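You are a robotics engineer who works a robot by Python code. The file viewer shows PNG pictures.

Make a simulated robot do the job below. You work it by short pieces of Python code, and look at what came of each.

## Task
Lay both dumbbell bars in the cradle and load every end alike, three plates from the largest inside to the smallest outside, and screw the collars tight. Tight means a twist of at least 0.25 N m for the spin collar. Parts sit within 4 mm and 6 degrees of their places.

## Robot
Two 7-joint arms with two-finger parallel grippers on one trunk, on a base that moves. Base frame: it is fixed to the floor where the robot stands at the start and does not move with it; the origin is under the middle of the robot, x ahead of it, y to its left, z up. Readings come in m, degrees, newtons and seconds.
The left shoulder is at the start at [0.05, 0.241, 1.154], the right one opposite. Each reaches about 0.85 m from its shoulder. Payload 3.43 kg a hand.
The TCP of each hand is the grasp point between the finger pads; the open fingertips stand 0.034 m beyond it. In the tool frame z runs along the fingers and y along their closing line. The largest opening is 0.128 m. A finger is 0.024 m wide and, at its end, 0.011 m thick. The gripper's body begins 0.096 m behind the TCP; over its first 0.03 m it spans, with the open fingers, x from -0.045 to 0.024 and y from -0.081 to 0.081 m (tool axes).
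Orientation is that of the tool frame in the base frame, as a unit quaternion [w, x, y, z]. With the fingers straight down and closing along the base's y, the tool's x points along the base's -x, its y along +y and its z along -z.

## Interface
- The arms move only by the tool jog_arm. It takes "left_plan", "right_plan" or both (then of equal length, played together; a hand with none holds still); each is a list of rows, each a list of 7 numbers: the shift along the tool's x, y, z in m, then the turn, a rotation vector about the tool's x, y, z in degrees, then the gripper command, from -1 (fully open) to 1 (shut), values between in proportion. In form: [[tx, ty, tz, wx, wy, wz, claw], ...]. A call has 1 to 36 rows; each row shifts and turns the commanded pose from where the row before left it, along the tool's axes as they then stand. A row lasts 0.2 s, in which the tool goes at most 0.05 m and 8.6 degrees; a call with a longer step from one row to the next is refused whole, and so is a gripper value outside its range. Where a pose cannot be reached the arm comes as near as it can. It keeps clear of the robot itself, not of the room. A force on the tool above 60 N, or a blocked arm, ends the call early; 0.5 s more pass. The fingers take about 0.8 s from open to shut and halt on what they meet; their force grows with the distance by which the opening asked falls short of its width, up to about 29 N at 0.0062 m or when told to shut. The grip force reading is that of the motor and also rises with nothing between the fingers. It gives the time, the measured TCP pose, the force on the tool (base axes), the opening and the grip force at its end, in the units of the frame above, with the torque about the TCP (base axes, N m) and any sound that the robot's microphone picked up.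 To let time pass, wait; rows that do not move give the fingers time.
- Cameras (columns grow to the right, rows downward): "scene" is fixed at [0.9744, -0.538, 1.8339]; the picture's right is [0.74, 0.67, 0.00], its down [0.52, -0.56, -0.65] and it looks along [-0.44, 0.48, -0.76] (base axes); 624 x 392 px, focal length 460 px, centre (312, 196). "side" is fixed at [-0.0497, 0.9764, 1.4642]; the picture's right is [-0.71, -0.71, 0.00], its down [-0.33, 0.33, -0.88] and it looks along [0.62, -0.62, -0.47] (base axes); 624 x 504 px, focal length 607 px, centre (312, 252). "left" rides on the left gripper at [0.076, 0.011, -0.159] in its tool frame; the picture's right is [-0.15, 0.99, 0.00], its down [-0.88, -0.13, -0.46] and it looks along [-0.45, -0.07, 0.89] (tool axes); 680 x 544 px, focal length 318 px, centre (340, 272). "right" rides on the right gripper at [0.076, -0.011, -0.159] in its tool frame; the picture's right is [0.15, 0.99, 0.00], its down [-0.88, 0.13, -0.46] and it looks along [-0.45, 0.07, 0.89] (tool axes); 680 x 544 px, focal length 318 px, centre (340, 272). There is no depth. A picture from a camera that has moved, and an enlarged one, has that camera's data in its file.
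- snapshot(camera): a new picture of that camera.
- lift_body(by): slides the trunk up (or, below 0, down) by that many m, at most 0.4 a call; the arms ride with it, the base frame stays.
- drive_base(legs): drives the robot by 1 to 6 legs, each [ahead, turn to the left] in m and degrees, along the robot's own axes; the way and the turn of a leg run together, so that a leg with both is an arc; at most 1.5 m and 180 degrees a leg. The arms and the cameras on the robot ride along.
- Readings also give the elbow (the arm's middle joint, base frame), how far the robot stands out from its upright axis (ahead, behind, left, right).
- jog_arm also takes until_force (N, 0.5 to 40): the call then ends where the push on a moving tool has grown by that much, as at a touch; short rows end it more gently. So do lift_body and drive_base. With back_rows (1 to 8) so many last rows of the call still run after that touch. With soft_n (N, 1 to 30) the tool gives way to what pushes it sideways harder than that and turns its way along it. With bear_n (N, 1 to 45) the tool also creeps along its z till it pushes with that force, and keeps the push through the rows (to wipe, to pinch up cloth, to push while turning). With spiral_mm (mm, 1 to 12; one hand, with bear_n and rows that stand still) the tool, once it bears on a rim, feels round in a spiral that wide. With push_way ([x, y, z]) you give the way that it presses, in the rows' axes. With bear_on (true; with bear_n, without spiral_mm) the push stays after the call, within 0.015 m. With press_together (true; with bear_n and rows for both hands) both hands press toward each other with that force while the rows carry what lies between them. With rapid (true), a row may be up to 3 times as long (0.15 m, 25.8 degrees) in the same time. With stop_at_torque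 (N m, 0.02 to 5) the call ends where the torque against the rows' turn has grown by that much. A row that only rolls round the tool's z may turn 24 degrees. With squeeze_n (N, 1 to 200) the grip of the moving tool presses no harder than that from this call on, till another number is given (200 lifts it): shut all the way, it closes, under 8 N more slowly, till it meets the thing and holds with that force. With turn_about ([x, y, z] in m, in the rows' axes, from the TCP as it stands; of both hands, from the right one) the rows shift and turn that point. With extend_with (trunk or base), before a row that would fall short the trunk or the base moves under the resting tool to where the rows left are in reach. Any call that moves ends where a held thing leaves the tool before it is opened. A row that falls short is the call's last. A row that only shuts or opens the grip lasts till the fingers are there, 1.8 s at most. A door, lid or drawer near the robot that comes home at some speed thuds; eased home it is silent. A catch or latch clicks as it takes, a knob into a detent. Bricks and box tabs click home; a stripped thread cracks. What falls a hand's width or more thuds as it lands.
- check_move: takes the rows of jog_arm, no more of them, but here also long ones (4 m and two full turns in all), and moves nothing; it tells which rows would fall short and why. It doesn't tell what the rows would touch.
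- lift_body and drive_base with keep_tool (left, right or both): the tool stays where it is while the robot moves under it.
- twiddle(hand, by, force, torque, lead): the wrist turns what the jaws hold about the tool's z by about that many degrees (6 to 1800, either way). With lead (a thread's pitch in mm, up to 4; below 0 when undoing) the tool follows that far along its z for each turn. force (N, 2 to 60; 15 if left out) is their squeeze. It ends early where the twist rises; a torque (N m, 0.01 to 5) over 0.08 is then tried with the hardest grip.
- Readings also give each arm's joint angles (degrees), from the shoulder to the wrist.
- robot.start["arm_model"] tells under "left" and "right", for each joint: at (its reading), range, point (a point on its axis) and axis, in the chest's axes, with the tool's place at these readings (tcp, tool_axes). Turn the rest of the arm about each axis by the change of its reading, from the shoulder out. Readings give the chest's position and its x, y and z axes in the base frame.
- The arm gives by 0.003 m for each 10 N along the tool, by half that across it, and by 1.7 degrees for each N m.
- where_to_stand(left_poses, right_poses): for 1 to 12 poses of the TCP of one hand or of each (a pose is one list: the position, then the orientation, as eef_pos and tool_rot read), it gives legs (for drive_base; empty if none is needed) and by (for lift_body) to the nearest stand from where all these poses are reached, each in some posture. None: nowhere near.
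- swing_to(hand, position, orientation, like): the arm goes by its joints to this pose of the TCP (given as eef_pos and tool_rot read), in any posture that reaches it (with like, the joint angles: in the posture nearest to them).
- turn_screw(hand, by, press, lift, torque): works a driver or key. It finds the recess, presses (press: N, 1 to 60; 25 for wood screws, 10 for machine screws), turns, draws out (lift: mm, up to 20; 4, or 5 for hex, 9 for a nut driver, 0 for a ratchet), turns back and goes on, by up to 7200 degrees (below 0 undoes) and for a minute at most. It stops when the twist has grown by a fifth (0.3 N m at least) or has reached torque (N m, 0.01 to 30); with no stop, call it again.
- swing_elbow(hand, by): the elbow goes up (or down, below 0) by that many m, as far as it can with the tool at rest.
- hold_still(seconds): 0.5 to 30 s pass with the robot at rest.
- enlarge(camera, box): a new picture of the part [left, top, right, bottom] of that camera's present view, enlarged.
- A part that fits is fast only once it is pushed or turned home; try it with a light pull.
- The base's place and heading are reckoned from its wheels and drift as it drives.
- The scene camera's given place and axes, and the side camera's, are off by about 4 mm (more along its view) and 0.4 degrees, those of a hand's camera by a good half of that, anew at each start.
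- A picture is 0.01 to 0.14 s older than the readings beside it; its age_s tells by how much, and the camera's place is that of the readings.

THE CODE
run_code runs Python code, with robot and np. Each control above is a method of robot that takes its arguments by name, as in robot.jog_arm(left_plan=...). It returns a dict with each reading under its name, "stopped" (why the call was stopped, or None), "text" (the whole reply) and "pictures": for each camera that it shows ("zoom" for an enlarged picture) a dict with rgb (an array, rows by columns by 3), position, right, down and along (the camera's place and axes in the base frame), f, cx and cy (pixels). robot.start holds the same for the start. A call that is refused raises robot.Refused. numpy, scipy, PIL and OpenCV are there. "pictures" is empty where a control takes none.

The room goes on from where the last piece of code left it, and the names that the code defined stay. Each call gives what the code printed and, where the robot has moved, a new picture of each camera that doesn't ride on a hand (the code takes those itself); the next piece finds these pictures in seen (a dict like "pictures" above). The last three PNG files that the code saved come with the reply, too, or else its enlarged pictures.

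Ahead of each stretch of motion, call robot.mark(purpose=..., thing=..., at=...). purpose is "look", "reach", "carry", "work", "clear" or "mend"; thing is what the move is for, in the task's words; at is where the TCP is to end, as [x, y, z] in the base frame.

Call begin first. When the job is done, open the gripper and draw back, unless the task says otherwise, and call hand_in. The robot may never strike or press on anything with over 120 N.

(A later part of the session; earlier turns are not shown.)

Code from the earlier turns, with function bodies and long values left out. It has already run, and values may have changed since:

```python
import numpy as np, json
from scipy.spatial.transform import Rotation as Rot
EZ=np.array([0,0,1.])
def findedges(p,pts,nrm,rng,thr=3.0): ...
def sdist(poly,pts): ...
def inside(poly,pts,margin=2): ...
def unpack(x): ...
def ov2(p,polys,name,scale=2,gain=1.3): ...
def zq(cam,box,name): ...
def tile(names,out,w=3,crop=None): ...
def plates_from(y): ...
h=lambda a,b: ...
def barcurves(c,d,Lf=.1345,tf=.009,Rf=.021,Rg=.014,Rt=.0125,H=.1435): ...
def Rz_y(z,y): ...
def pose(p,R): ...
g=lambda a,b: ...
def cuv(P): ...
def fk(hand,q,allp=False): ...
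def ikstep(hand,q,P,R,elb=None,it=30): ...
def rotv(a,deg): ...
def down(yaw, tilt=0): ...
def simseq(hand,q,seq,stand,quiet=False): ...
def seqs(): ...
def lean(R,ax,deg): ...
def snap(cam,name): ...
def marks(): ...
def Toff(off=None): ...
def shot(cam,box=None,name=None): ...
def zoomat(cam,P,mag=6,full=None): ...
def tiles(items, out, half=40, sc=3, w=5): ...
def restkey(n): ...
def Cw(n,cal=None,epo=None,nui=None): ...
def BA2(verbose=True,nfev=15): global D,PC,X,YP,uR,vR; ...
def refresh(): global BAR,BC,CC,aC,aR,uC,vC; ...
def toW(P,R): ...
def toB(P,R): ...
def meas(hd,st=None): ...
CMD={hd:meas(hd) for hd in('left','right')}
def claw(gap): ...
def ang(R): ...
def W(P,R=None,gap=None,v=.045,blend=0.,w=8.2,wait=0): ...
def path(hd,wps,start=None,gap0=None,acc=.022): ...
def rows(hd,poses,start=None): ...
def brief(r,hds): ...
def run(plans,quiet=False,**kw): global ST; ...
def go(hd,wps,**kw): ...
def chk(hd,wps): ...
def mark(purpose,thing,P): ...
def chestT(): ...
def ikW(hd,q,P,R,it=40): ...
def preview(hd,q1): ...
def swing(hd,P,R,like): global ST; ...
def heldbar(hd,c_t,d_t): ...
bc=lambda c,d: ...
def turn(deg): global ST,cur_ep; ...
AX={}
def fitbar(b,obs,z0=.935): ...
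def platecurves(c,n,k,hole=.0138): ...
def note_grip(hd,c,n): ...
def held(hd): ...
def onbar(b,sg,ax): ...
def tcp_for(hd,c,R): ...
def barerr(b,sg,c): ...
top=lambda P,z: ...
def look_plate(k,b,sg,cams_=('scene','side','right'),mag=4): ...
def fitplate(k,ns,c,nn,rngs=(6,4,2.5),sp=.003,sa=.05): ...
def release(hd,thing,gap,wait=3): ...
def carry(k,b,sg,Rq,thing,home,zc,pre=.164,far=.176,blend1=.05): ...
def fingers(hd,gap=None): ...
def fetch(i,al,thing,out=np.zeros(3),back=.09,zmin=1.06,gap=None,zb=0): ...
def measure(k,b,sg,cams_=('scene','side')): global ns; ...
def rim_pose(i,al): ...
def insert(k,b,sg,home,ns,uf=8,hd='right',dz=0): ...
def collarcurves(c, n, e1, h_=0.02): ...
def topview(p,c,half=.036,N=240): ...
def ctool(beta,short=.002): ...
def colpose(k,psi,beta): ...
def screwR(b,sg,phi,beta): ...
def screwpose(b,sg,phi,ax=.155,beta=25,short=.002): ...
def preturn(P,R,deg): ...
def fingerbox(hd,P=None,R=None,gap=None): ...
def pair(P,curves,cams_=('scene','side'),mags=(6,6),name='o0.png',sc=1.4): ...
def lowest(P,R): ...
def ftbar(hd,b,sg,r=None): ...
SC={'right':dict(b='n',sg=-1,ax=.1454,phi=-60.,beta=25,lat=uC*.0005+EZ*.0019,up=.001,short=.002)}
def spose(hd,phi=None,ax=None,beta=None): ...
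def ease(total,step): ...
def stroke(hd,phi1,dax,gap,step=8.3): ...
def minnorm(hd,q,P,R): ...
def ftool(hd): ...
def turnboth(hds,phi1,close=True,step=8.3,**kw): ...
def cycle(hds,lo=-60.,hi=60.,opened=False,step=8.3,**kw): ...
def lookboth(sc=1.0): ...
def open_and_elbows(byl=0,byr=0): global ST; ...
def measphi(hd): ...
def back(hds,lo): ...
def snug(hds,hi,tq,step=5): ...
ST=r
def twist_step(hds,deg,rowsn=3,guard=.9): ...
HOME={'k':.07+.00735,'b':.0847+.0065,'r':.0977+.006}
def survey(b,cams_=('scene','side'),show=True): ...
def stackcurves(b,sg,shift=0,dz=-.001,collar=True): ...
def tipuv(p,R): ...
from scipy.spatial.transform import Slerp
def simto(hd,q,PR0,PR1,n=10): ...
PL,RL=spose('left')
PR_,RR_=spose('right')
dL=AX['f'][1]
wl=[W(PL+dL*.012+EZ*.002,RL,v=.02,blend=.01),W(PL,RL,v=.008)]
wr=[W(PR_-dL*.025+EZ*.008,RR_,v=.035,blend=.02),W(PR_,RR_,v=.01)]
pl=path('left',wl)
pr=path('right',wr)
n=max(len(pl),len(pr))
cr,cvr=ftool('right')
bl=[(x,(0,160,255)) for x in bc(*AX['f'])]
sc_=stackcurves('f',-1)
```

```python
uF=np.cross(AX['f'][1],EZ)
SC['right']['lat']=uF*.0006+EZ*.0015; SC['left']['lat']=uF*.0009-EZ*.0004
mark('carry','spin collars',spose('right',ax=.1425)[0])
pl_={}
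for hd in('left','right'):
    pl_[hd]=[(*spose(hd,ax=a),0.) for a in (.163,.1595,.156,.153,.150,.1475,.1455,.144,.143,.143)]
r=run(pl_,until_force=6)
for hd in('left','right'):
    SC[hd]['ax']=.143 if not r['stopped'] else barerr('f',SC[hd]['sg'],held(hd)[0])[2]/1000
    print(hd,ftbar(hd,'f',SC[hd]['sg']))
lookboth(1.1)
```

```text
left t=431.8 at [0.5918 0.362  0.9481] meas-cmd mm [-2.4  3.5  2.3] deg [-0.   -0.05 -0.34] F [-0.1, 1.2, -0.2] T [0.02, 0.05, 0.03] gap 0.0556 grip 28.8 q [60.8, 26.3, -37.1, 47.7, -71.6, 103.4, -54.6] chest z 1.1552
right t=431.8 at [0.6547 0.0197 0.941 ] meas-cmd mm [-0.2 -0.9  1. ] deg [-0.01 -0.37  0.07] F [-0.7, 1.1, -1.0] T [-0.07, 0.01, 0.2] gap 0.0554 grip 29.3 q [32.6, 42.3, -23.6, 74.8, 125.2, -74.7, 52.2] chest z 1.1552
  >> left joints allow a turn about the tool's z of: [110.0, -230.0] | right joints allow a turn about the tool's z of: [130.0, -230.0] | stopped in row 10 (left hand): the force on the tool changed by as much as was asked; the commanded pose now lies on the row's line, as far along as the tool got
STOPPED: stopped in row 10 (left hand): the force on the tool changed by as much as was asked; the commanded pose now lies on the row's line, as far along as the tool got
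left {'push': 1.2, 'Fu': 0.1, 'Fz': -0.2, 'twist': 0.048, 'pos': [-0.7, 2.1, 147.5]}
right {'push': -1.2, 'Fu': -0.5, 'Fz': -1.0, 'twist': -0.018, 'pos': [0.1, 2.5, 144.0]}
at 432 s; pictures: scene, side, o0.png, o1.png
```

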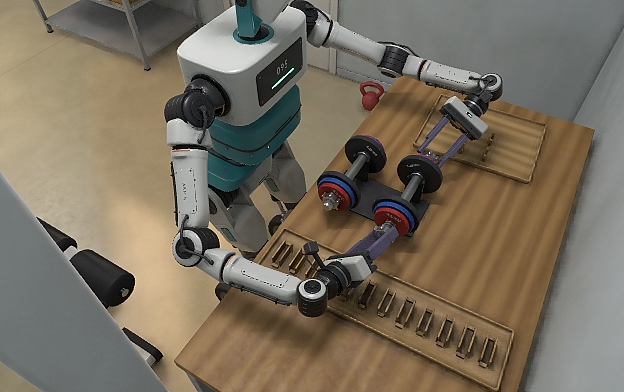

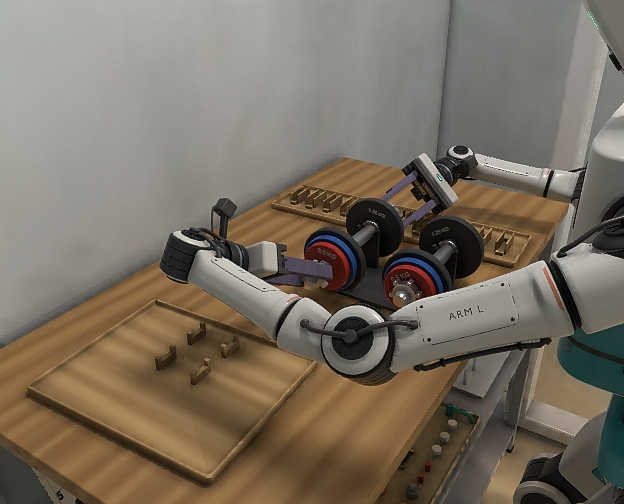

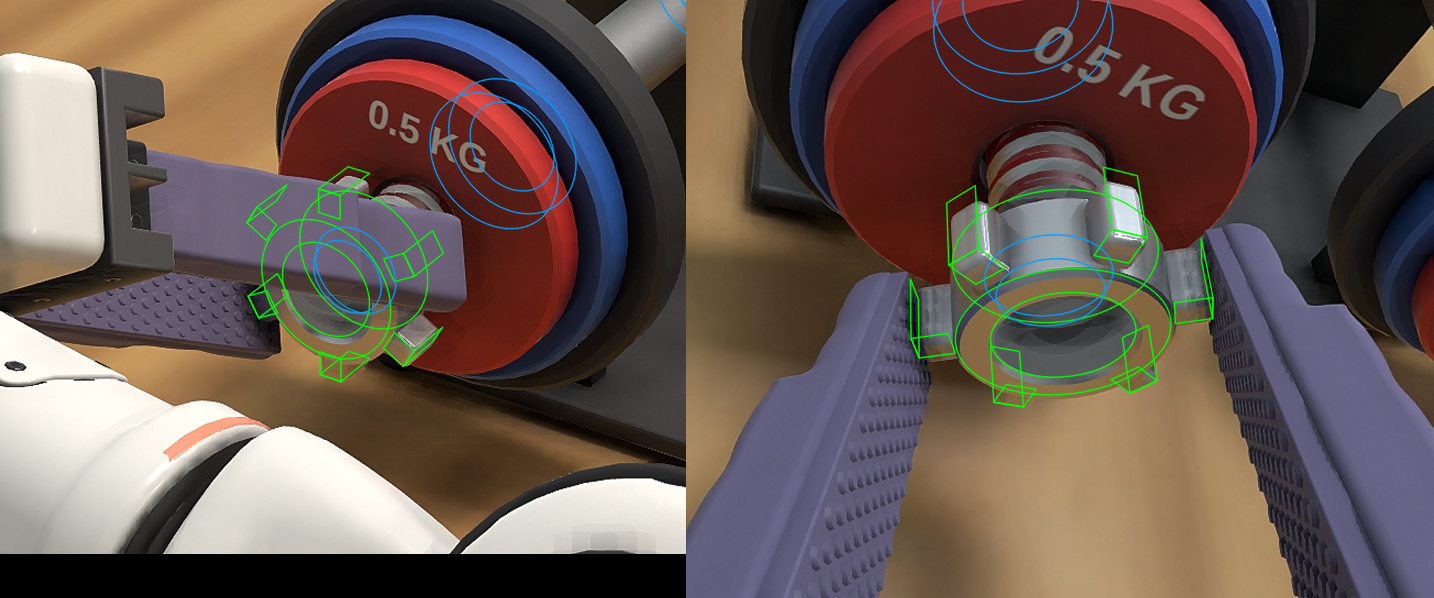

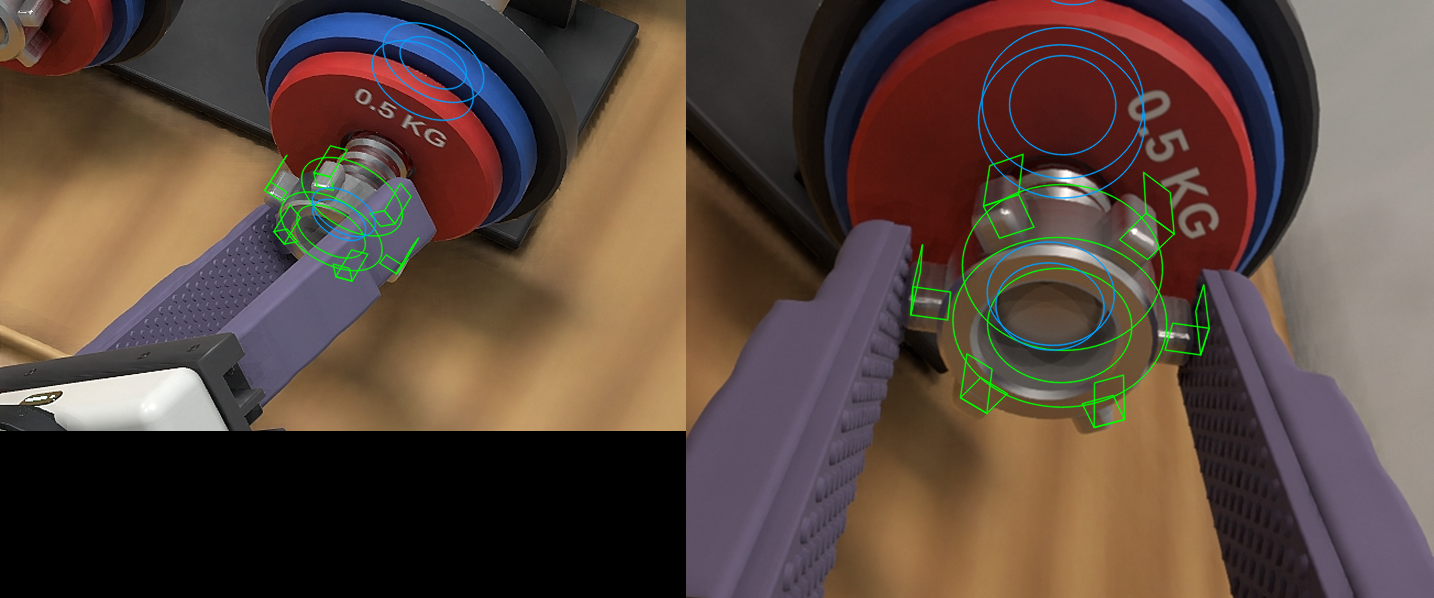

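```python
for hd in('left','right'): CMD[hd]=spose(hd)
mark('work','spin collars',CMD['right'][0])
tg={'left':.1445,'right':.141}
pl_={}
for hd in tg:
    a0=SC[hd]['ax']; pl_[hd]=[(*spose(hd,ax=a0+(tg[hd]-a0)*f),0.) for f in (.5,1,1,1)]; SC[hd]['ax']=tg[hd]
r=run(pl_)
for hd in tg: print(hd,ftbar(hd,'f',SC[hd]['sg']))
```

```text
left t=432.6 at [0.5919 0.362  0.9482] meas-cmd mm [-1.9  2.   2.4] deg [ 0.04  0.04 -0.39] F [-1.9, 6.3, -1.5] T [-0.04, -0.05, -0.12] gap 0.0555 grip 29.6 q [60.9, 26.3, -37.1, 47.8, -71.7, 103.5, -54.5] chest z 1.1551
right t=432.6 at [0.6546 0.0197 0.941 ] meas-cmd mm [ 0.1 -2.9  1. ] deg [-0.08 -0.4   0.1 ] F [0.1, -4.2, 0.2] T [-0.02, 0.02, 0.2] gap 0.0554 grip 29.0 q [32.6, 42.4, -23.6, 74.9, 125.1, -74.6, 52.3] chest z 1.1551
  >> left_mean force: [-1.61, 7.63, -1.92] | right_mean force: [0.58, -4.21, -0.85] | left joints allow a turn about the tool's z of: [120.0, -230.0] | right joints allow a turn about the tool's z of: [130.0, -230.0]
left {'push': 7.8, 'Fu': -0.1, 'Fz': -1.9, 'twist': -0.028, 'pos': [-0.7, 2.1, 147.5]}
right {'push': 4.2, 'Fu': -0.3, 'Fz': -0.8, 'twist': -0.019, 'pos': [0.0, 2.5, 144.0]}
at 433 s; pictures: scene, side
```

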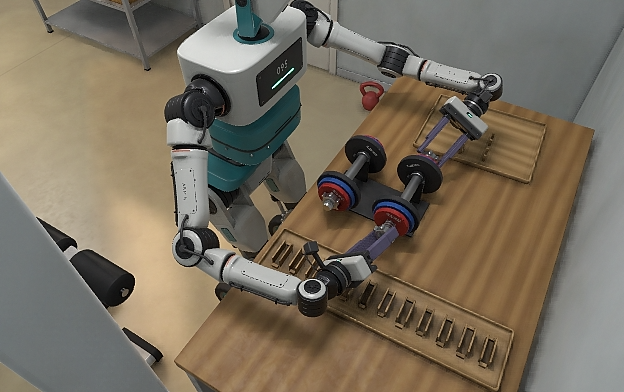

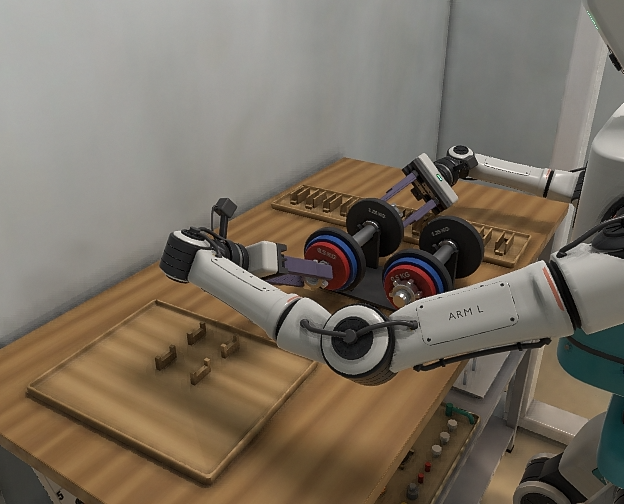

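```python
SC['left']['ax']+=.0008
r=turnboth(['left','right'],{'left':45,'right':30},close=False,stop_at_torque=.7)
if not r['stopped']:
    pl_={hd:[(*spose(hd,ax=SC[hd]['ax']+d),0.) for d in(.002,.0045,.0055,.0055,.0055)] for hd in('left','right')}
    r=run(pl_,quiet=True)
    for hd in pl_: print('pull',hd,ftbar(hd,'f',SC[hd]['sg']))
lookboth(1.1)
```

```text
left t 2.6 {'push': 5.4, 'Fu': 0.6, 'Fz': -2.7, 'twist': 0.018, 'pos': [-1.1, 0.0, 145.9]} cmd ax 144.0 gap 0.0555 q [ 25  42 -18 101 -84  60 -98] el z 0.9478
right t 2.6 {'push': 2.1, 'Fu': 2.3, 'Fz': -1.1, 'twist': 0.041, 'pos': [0.1, 2.4, 142.9]} cmd ax 139.7 gap 0.0554 q [ 55  35 -41  47 128 -97 116] el z 1.0132
pull left {'push': -7.1, 'Fu': 2.9, 'Fz': -2.4, 'twist': 0.075, 'pos': [-0.9, 0.2, 145.8]}
pull right {'push': -8.4, 'Fu': 1.3, 'Fz': 0.8, 'twist': 0.075, 'pos': [-0.0, 2.3, 142.9]}
at 436 s; pictures: scene, side, o0.png, o1.png
```

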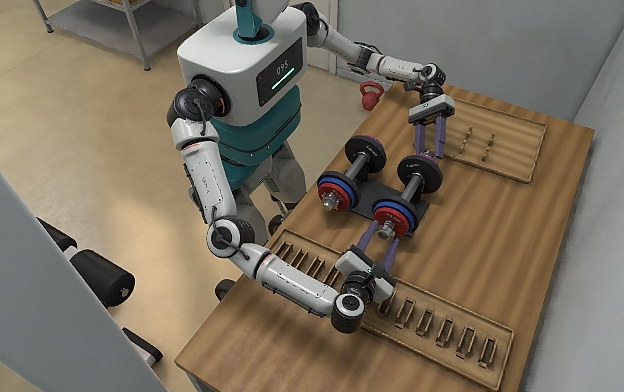

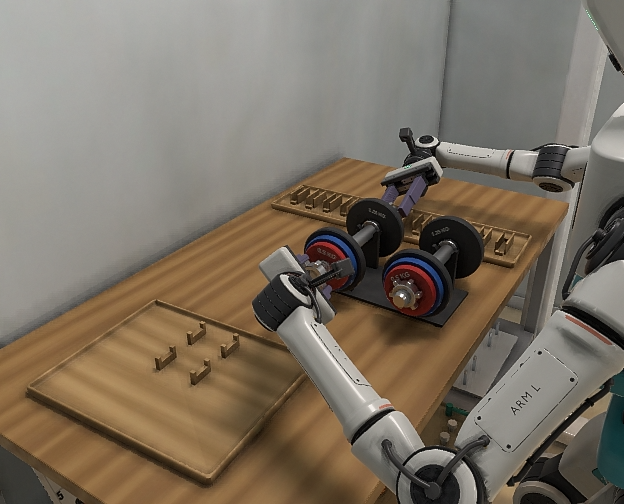

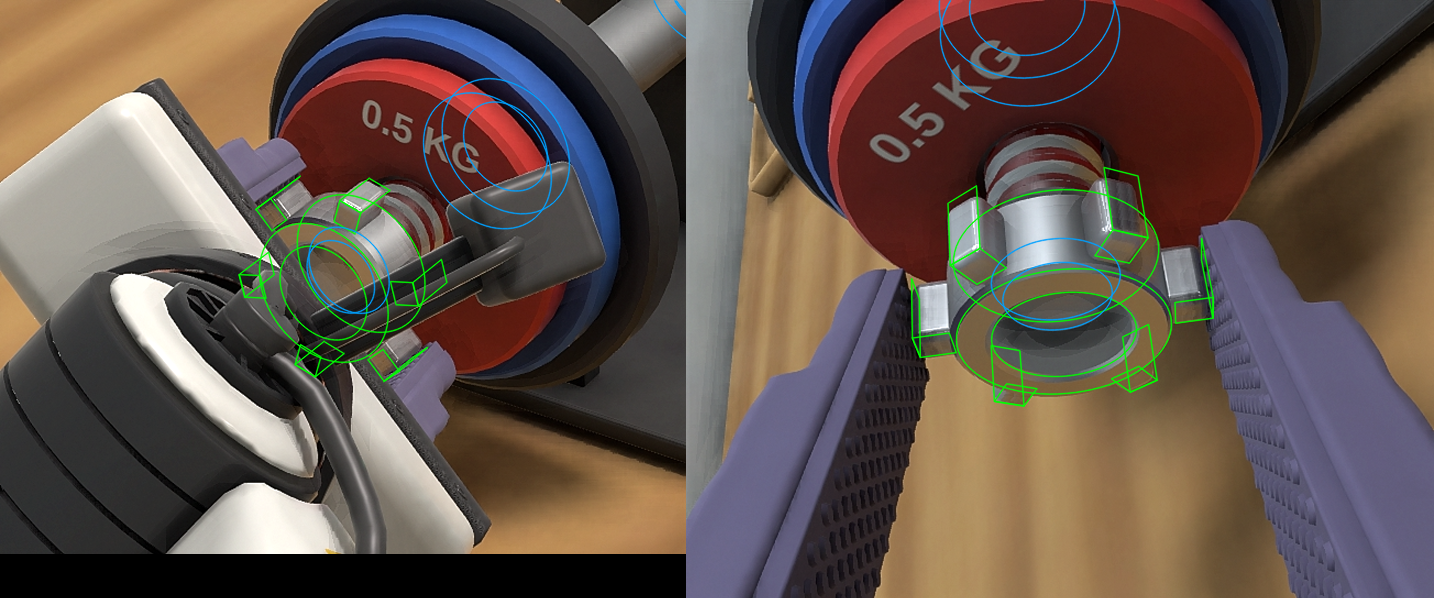

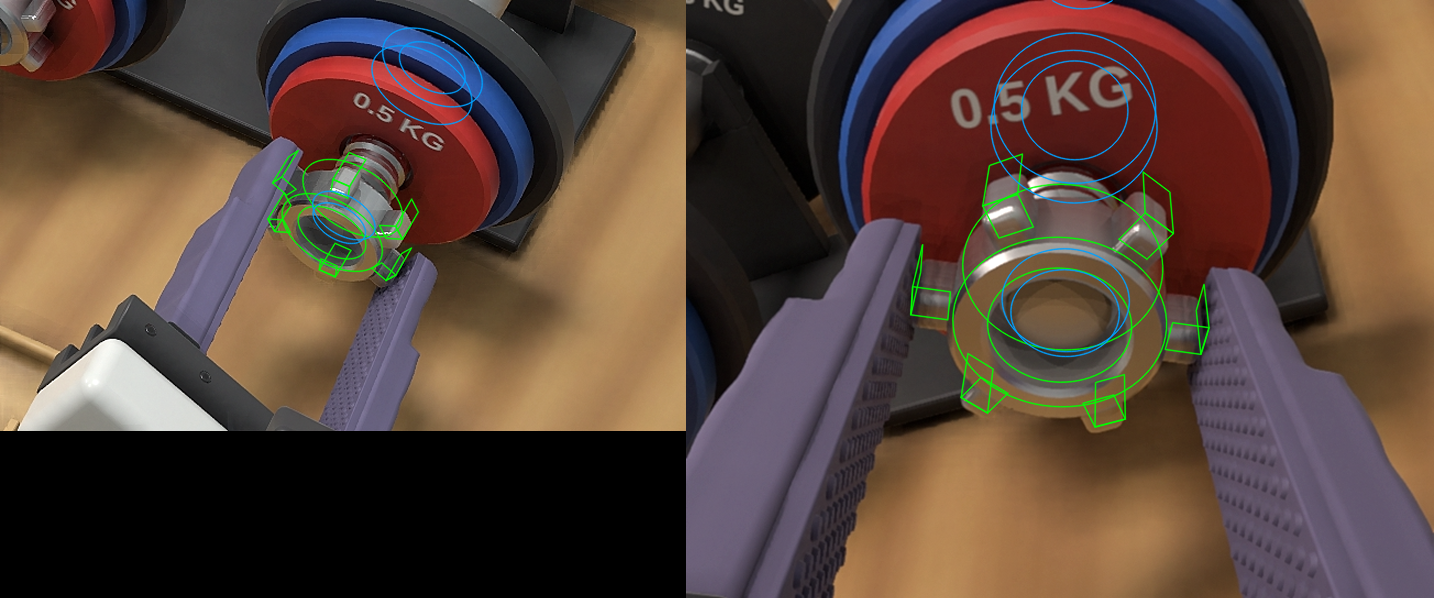

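```python
SC['left']['ax']=.1468; SC['right']['ax']=.1430
SC['left']['lat']=uF*.0012+EZ*.0000; SC['right']['lat']=uF*.0009+EZ*.0015
LO={'left':-15,'right':-30}; HI={'left':45,'right':30}
mark('work','spin collars',spose('right',30,.118)[0])
ok=cycle(['left','right'],LO,HI); nstroke=1; print(ok)
lookboth(1.1)
```

```text
left t 6.0 {'push': -1.5, 'Fu': -0.2, 'Fz': 0.3, 'twist': 0.008, 'pos': [-1.5, 1.4, 144.6]} cmd 145.7 gap 0.0555 [ 25  42 -19 101 -83  59 -99] elz 0.9529 ch 1.1548
right t 6.0 {'push': -0.5, 'Fu': 3.3, 'Fz': -0.6, 'twist': 0.031, 'pos': [-0.1, 2.0, 143.2]} cmd 141.9 gap 0.0554 [ 54  34 -40  47 127 -98 117] elz 1.0147 ch 1.1548
True
at 442 s; pictures: scene, side, o0.png, o1.png
```

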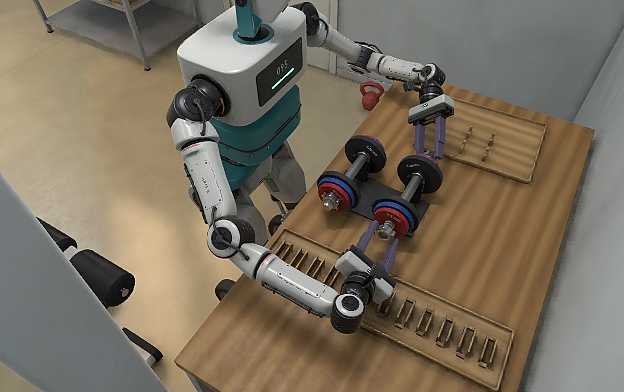

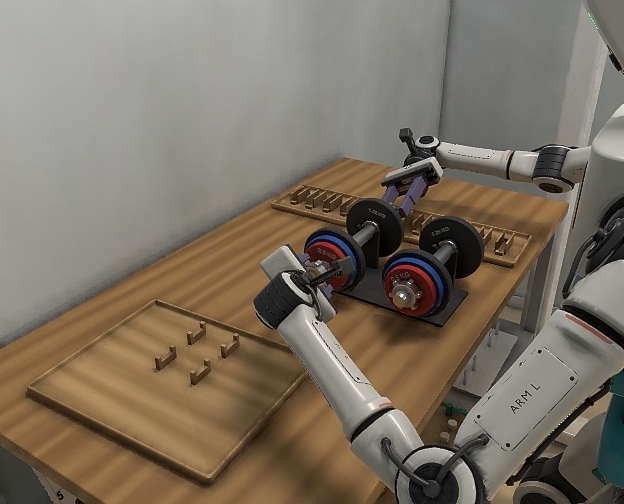

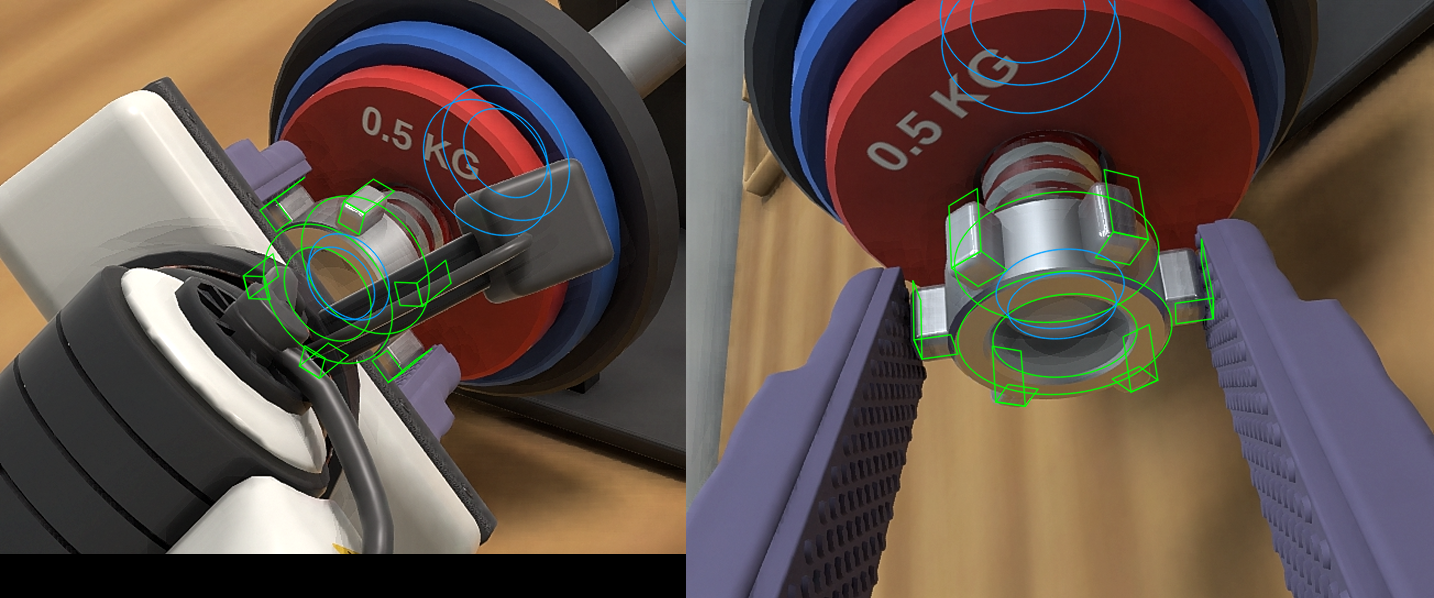

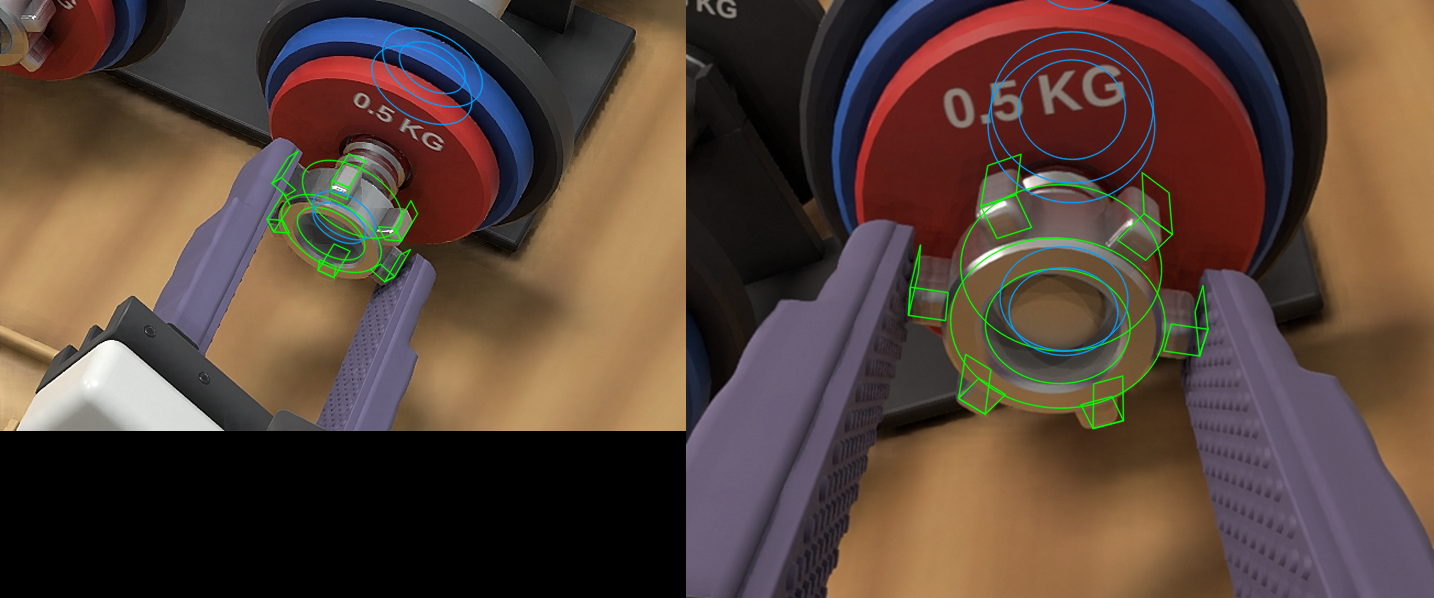

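```python
SC['right']['lat']=uF*.0014+EZ*.0015
for k in range(7):
    ok=cycle(['left','right'],LO,HI); nstroke+=1
    if not ok: print('halt'); break
print(nstroke)
lookboth(1.1)
```

```text
left t 5.6 {'push': -3.0, 'Fu': -1.3, 'Fz': -0.5, 'twist': 0.049, 'pos': [-1.6, 1.1, 143.2]} cmd 144.7 gap 0.0555 [ 25  43 -20 101 -83  58 -99] elz 0.9538 ch 1.1542
right t 5.6 {'push': -2.1, 'Fu': -0.6, 'Fz': -0.4, 'twist': 0.034, 'pos': [2.0, 0.0, 142.0]} cmd 140.9 gap 0.0554 [ 55  34 -41  46 128 -98 116] elz 1.0145 ch 1.1542
left t 6.0 {'push': -2.1, 'Fu': -3.9, 'Fz': 0.4, 'twist': 0.078, 'pos': [-1.3, 1.1, 141.1]} cmd 143.6 gap 0.0555 [ 25  43 -20 101 -83  58 -99] elz 0.9541 ch 1.1566
right t 6.0 {'push': 0.1, 'Fu': -0.7, 'Fz': 0.2, 'twist': 0.016, 'pos': [-0.0, 0.6, 142.3]} cmd 139.8 gap 0.0554 [ 55  34 -40  46 127 -98 117] elz 1.0158 ch 1.1566
left t 5.6 {'push': -2.3, 'Fu': -2.9, 'Fz': 0.3, 'twist': 0.035, 'pos': [-0.8, 3.7, 139.6]} cmd 142.6 gap 0.0555 [ 25  43 -21 101 -83  57 -99] elz 0.9551 ch 1.1543
right t 5.6 {'push': -1.5, 'Fu': -1.3, 'Fz': 0.2, 'twist': 0.074, 'pos': [-0.1, 2.2, 141.9]} cmd 138.8 gap 0.0554 [ 55  34 -40  46 127 -98 117] elz 1.0165 ch 1.1543
left t 5.6 {'push': -1.5, 'Fu': -3.1, 'Fz': 0.3, 'twist': 0.015, 'pos': [-1.2, 0.7, 137.4]} cmd 141.5 gap 0.0555 [ 26  43 -21 102 -83  57 -99] elz 0.9548 ch 1.1547
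right t 5.6 {'push': 0.2, 'Fu': -0.2, 'Fz': 0.0, 'twist': 0.051, 'pos': [0.1, 0.5, 141.0]} cmd 137.7 gap 0.0554 [ 55  34 -41  46 128 -98 117] elz 1.0191 ch 1.1547
left t 5.5 {'push': -1.5, 'Fu': -0.9, 'Fz': 0.2, 'twist': 0.014, 'pos': [-2.1, 2.5, 136.8]} cmd 140.5 gap 0.0555 [ 26  43 -22 102 -83  56 -98] elz 0.9551 ch 1.1566
right t 5.5 {'push': -1.1, 'Fu': -1.1, 'Fz': -0.6, 'twist': 0.053, 'pos': [1.2, 0.7, 140.2]} cmd 136.7 gap 0.0554 [ 55  34 -42  46 128 -97 117] elz 1.0182 ch 1.1566
left t 5.6 {'push': 1.0, 'Fu': -5.1, 'Fz': 2.8, 'twist': 0.037, 'pos': [-2.6, 1.0, 136.0]} cmd 139.4 gap 0.0555 [ 26  44 -22 102 -83  56 -98] elz 0.9576 ch 1.1552
right t 5.6 {'push': 0.1, 'Fu': 0.6, 'Fz': -0.2, 'twist': 0.053, 'pos': [1.0, 0.6, 139.8]} cmd 135.6 gap 0.0554 [ 55  34 -40  47 128 -97 117] elz 1.0167 ch 1.1552
left t 6.3 {'push': -0.5, 'Fu': -1.5, 'Fz': 0.3, 'twist': 0.035, 'pos': [-1.9, 1.2, 132.2]} cmd 138.3 gap 0.0555 [ 26  44 -23 102 -83  56 -98] elz 0.9551 ch 1.1551
right t 6.3 {'push': 0.5, 'Fu': 0.6, 'Fz': -0.4, 'twist': 0.001, 'pos': [1.3, 0.7, 138.3]} cmd 134.5 gap 0.0554 [ 54  34 -39  47 126 -98 118] elz 1.0139 ch 1.1551
8
at 482 s; pictures: scene, side, o0.png, o1.png
```

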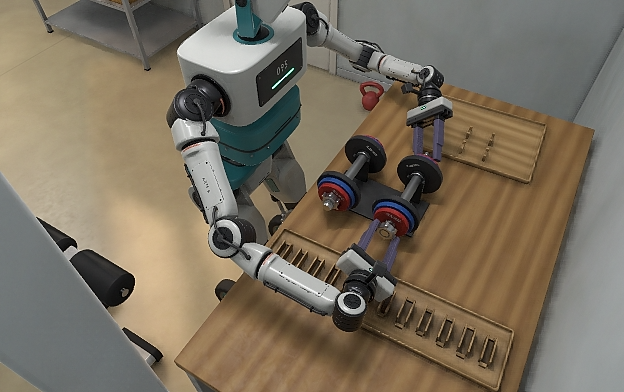

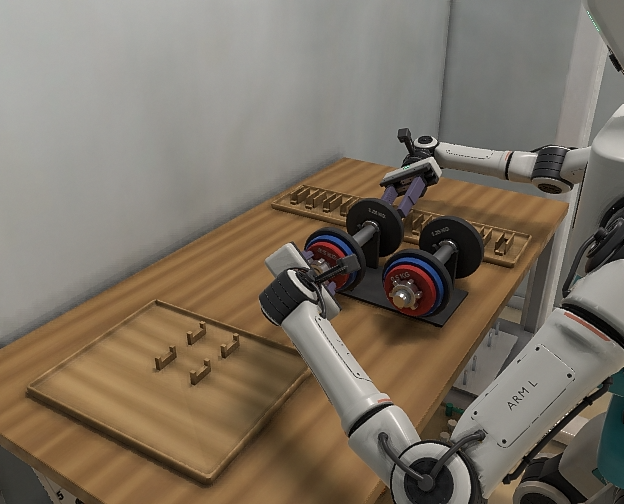

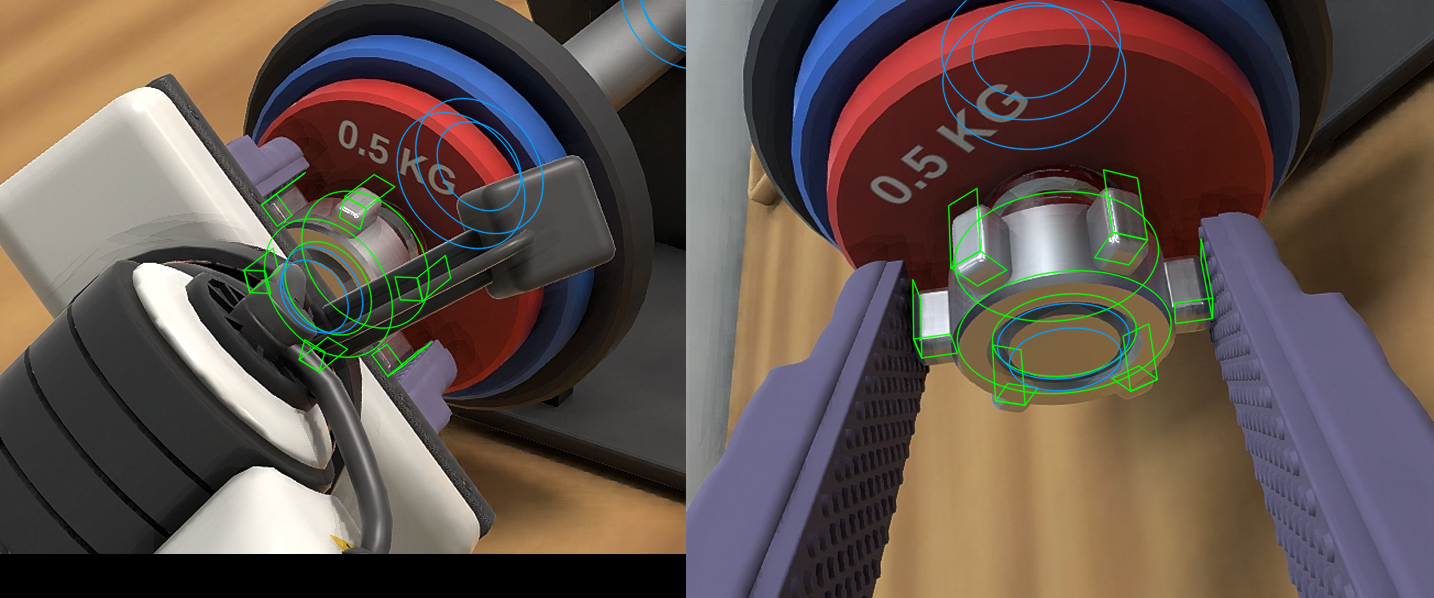

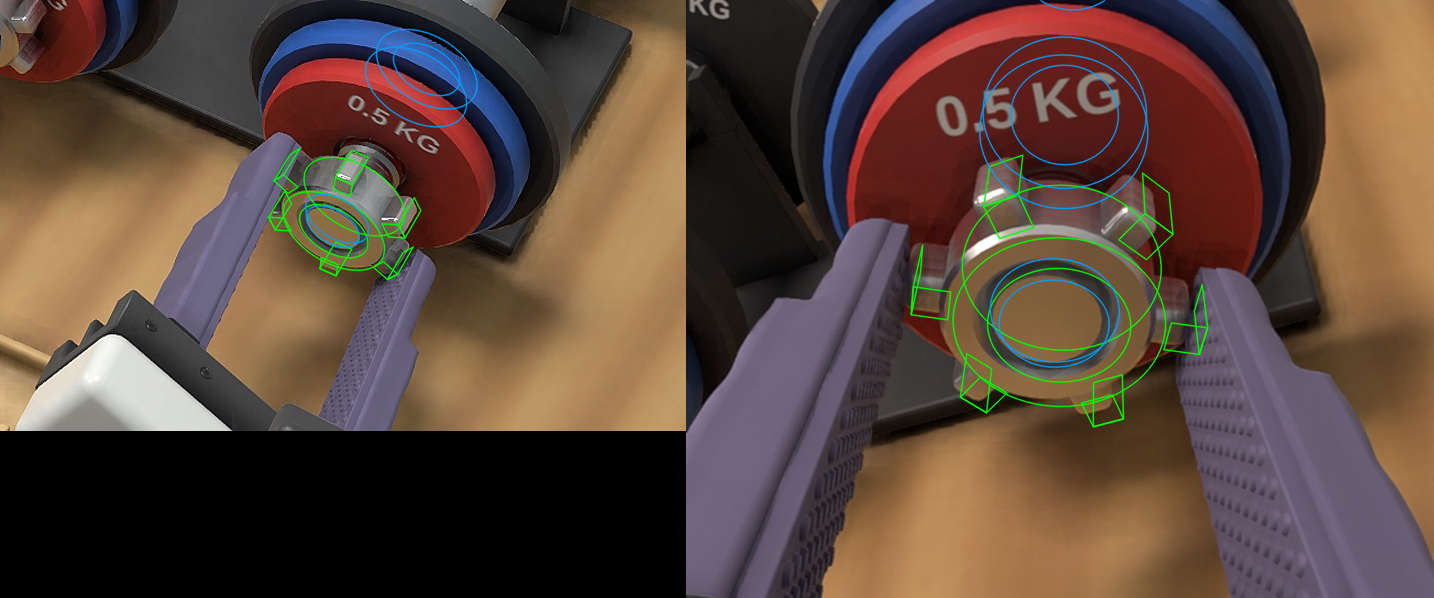

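```python
print(ST['text'])
for hd in('left','right'):
    P,R=meas(hd); print(hd,np.round((P-CMD[hd][0])*1000,1),np.round(np.degrees(Rot.from_matrix(R@CMD[hd][1].T).as_rotvec()),2))
ns=survey('f')
for sg in(1,-1):
    c,nn=fitplate('k',ns[sg],onbar('f',sg,HOME['k'])-EZ*.001,AX['f'][1]); print(sg,barerr('f',sg,c))
pair(meas('left')[0],fingerbox('left')+stackcurves('f',1),sc=1.2)
pair(meas('right')[0],fingerbox('right')+stackcurves('f',-1),sc=1.2,name='o1.png')
```

```text
time_s: 482.4
left_eef_pos: [0.5801, 0.3382, 0.9451]
left_tool_rot: [-0.025, -0.506, 0.657, -0.558]
left_ft_force: [-1.4, -0.8, 0.3]
left_ft_torque: [0.06, 0.06, -0.08]
left_finger_gap: 0.0555
left_gripper_force: 29.0
left_joint angles: [26.3, 43.5, -22.9, 101.7, -82.6, 55.8, -98.4]
left_elbow: [0.1689, 0.5747, 0.9551]
right_eef_pos: [0.6616, 0.0211, 0.9403]
right_tool_rot: [-0.583, 0.606, 0.497, 0.213]
right_ft_force: [0.7, -0.4, -0.4]
right_ft_torque: [-0.12, -0.03, -0.03]
right_finger_gap: 0.0554
right_gripper_force: 29.0
right_joint angles: [54.3, 34.0, -39.2, 46.8, 126.5, -97.5, 117.6]
right_elbow: [0.4351, -0.2412, 1.0139]
left joints allow a turn about the tool's z of: [70.0, -350.0]
right joints allow a turn about the tool's z of: [60.0, -290.0]
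trunk travel left (down, up): [-0.326, 0.075]
robot x, y, heading: [0.0921, 0.1007, 11.5]
stands out: [0.629, 0.28, 0.522, 0.476]
chest position: [0.0926, 0.1029, 1.1551]
chest axes: [[0.9808, 0.1952, -0.0001], [-0.1952, 0.9808, 0.0001], [0.0002, -0.0001, 1.0]]
stops so far: 2
left [-1.4 -7.   1.1] [ 0.13 -0.06 -0.49]
right [ 0.7 -3.5 -0.7] [-0.18 -0.37  0.09]
fit shift mm [-0.1  1.4 -0.4] tilt deg [-0.1  0.1] n [98, 145] med 0.2
1 [ 0.2 -1.4 78.7]
fit shift mm [ 0.3 -0.8 -0.2] tilt deg [-1.2  0.4] n [79, 127] med 0.33
-1 [ 0.2 -1.2 78.2]
at 482 s; pictures: o0.png, o1.png
```

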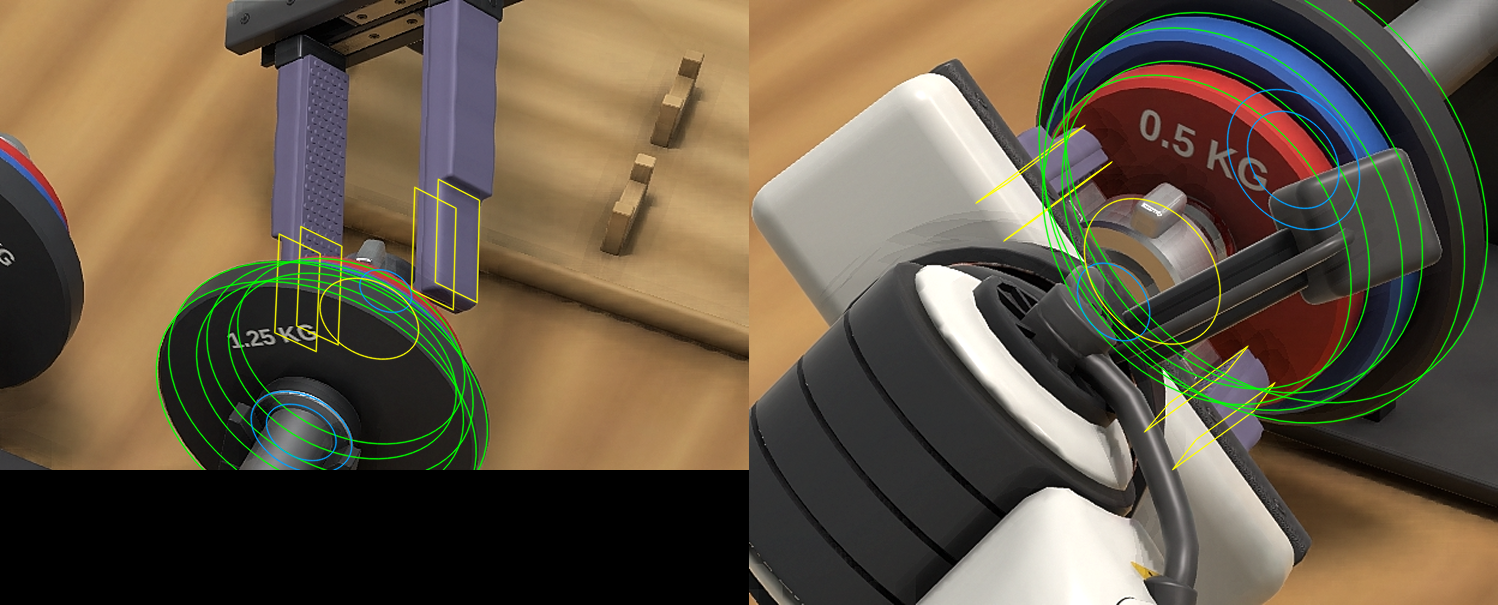

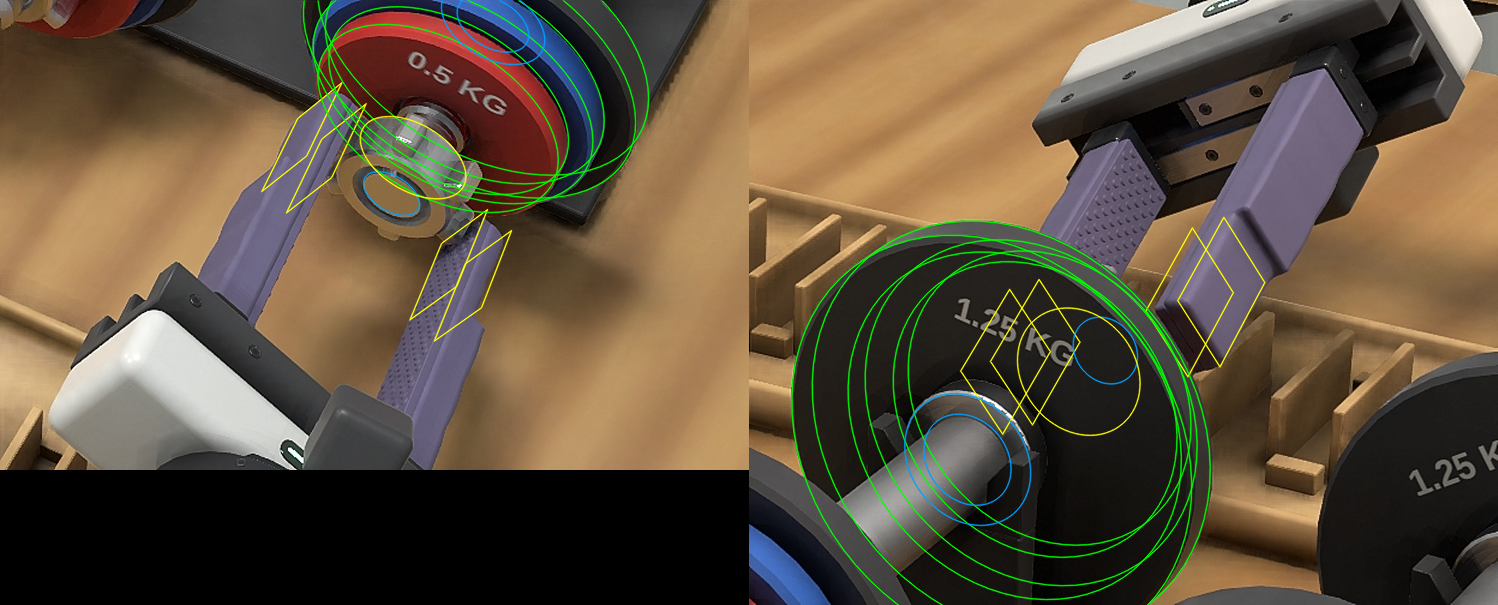

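```python
SC['right']['ax']+=.0008
def resync(hds,gain=1.):
    for hd in hds:
        S=SC[hd]; f=ftbar(hd,S['b'],S['sg']); out=S['sg']*AX[S['b']][1]
        e=(meas(hd)[0]-CMD[hd][0])@out-f['push']/2400
        CMD[hd]=(CMD[hd][0]+out*e*gain,CMD[hd][1])
resync(['left','right'])
for k in range(6):
    ok=cycle(['left','right'],LO,HI); nstroke+=1
    if not ok: print('halt'); break
    resync(['left','right'],.8)
print(nstroke)
lookboth(1.1)
```

```text
left t 5.5 {'push': -0.2, 'Fu': -3.4, 'Fz': 0.2, 'twist': -0.056, 'pos': [-1.7, 1.0, 138.0]} cmd 137.3 gap 0.0555 [ 27  45 -24 101 -81  55 -99] elz 0.9632 ch 1.1551
right t 5.5 {'push': -2.9, 'Fu': 2.9, 'Fz': 0.1, 'twist': -0.039, 'pos': [1.3, 0.5, 134.7]} cmd 134.3 gap 0.0554 [ 54  34 -39  48 126 -97 118] elz 1.0132 ch 1.1551
left t 5.9 {'push': -1.5, 'Fu': -2.3, 'Fz': 0.3, 'twist': 0.064, 'pos': [-0.9, 1.3, 135.8]} cmd 136.2 gap 0.0555 [ 27  44 -24 101 -81  55 -99] elz 0.9581 ch 1.1559
right t 5.9 {'push': 1.2, 'Fu': -3.5, 'Fz': 0.0, 'twist': 0.048, 'pos': [0.9, 1.5, 133.3]} cmd 133.2 gap 0.0554 [ 54  34 -40  47 127 -97 118] elz 1.014 ch 1.1559
left t 5.8 {'push': -1.4, 'Fu': -2.3, 'Fz': 1.1, 'twist': -0.02, 'pos': [-1.3, 1.5, 135.7]} cmd 135.2 gap 0.0555 [ 27  45 -24 102 -81  55 -99] elz 0.9604 ch 1.1559
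right t 5.8 {'push': -0.5, 'Fu': 0.9, 'Fz': 0.4, 'twist': -0.02, 'pos': [0.8, 1.4, 133.3]} cmd 132.2 gap 0.0554 [ 54  34 -41  48 128 -96 117] elz 1.0163 ch 1.1559
left t 5.5 {'push': -1.2, 'Fu': -2.5, 'Fz': -0.1, 'twist': 0.012, 'pos': [-1.3, 1.9, 132.6]} cmd 134.1 gap 0.0555 [ 28  45 -25 102 -81  54 -99] elz 0.9637 ch 1.1539
right t 5.5 {'push': -0.9, 'Fu': 1.2, 'Fz': 0.2, 'twist': 0.013, 'pos': [-1.2, 0.8, 131.9]} cmd 131.1 gap 0.0554 [ 54  34 -40  48 128 -96 118] elz 1.0137 ch 1.1539
left t 5.7 {'push': -3.0, 'Fu': -2.7, 'Fz': -0.7, 'twist': 0.023, 'pos': [-1.2, 1.3, 131.5]} cmd 133.0 gap 0.0555 [ 27  45 -25 102 -81  53 -98] elz 0.9659 ch 1.1562
right t 5.7 {'push': -2.0, 'Fu': -1.0, 'Fz': 0.4, 'twist': 0.024, 'pos': [-0.1, -1.0, 129.7]} cmd 130.0 gap 0.0554 [ 54  34 -41  48 128 -96 118] elz 1.0105 ch 1.1562
left t 5.6 {'push': 0.8, 'Fu': -0.4, 'Fz': 0.0, 'twist': 0.04, 'pos': [-0.9, 0.9, 131.5]} cmd 132.0 gap 0.0555 [ 28  45 -26 102 -82  54 -98] elz 0.9631 ch 1.1559
right t 5.6 {'push': 0.1, 'Fu': -0.5, 'Fz': 2.8, 'twist': 0.026, 'pos': [0.7, 0.0, 128.7]} cmd 129.0 gap 0.0554 [ 54  34 -41  48 128 -96 118] elz 1.0144 ch 1.1559
14
at 516 s; pictures: scene, side, o0.png, o1.png
```

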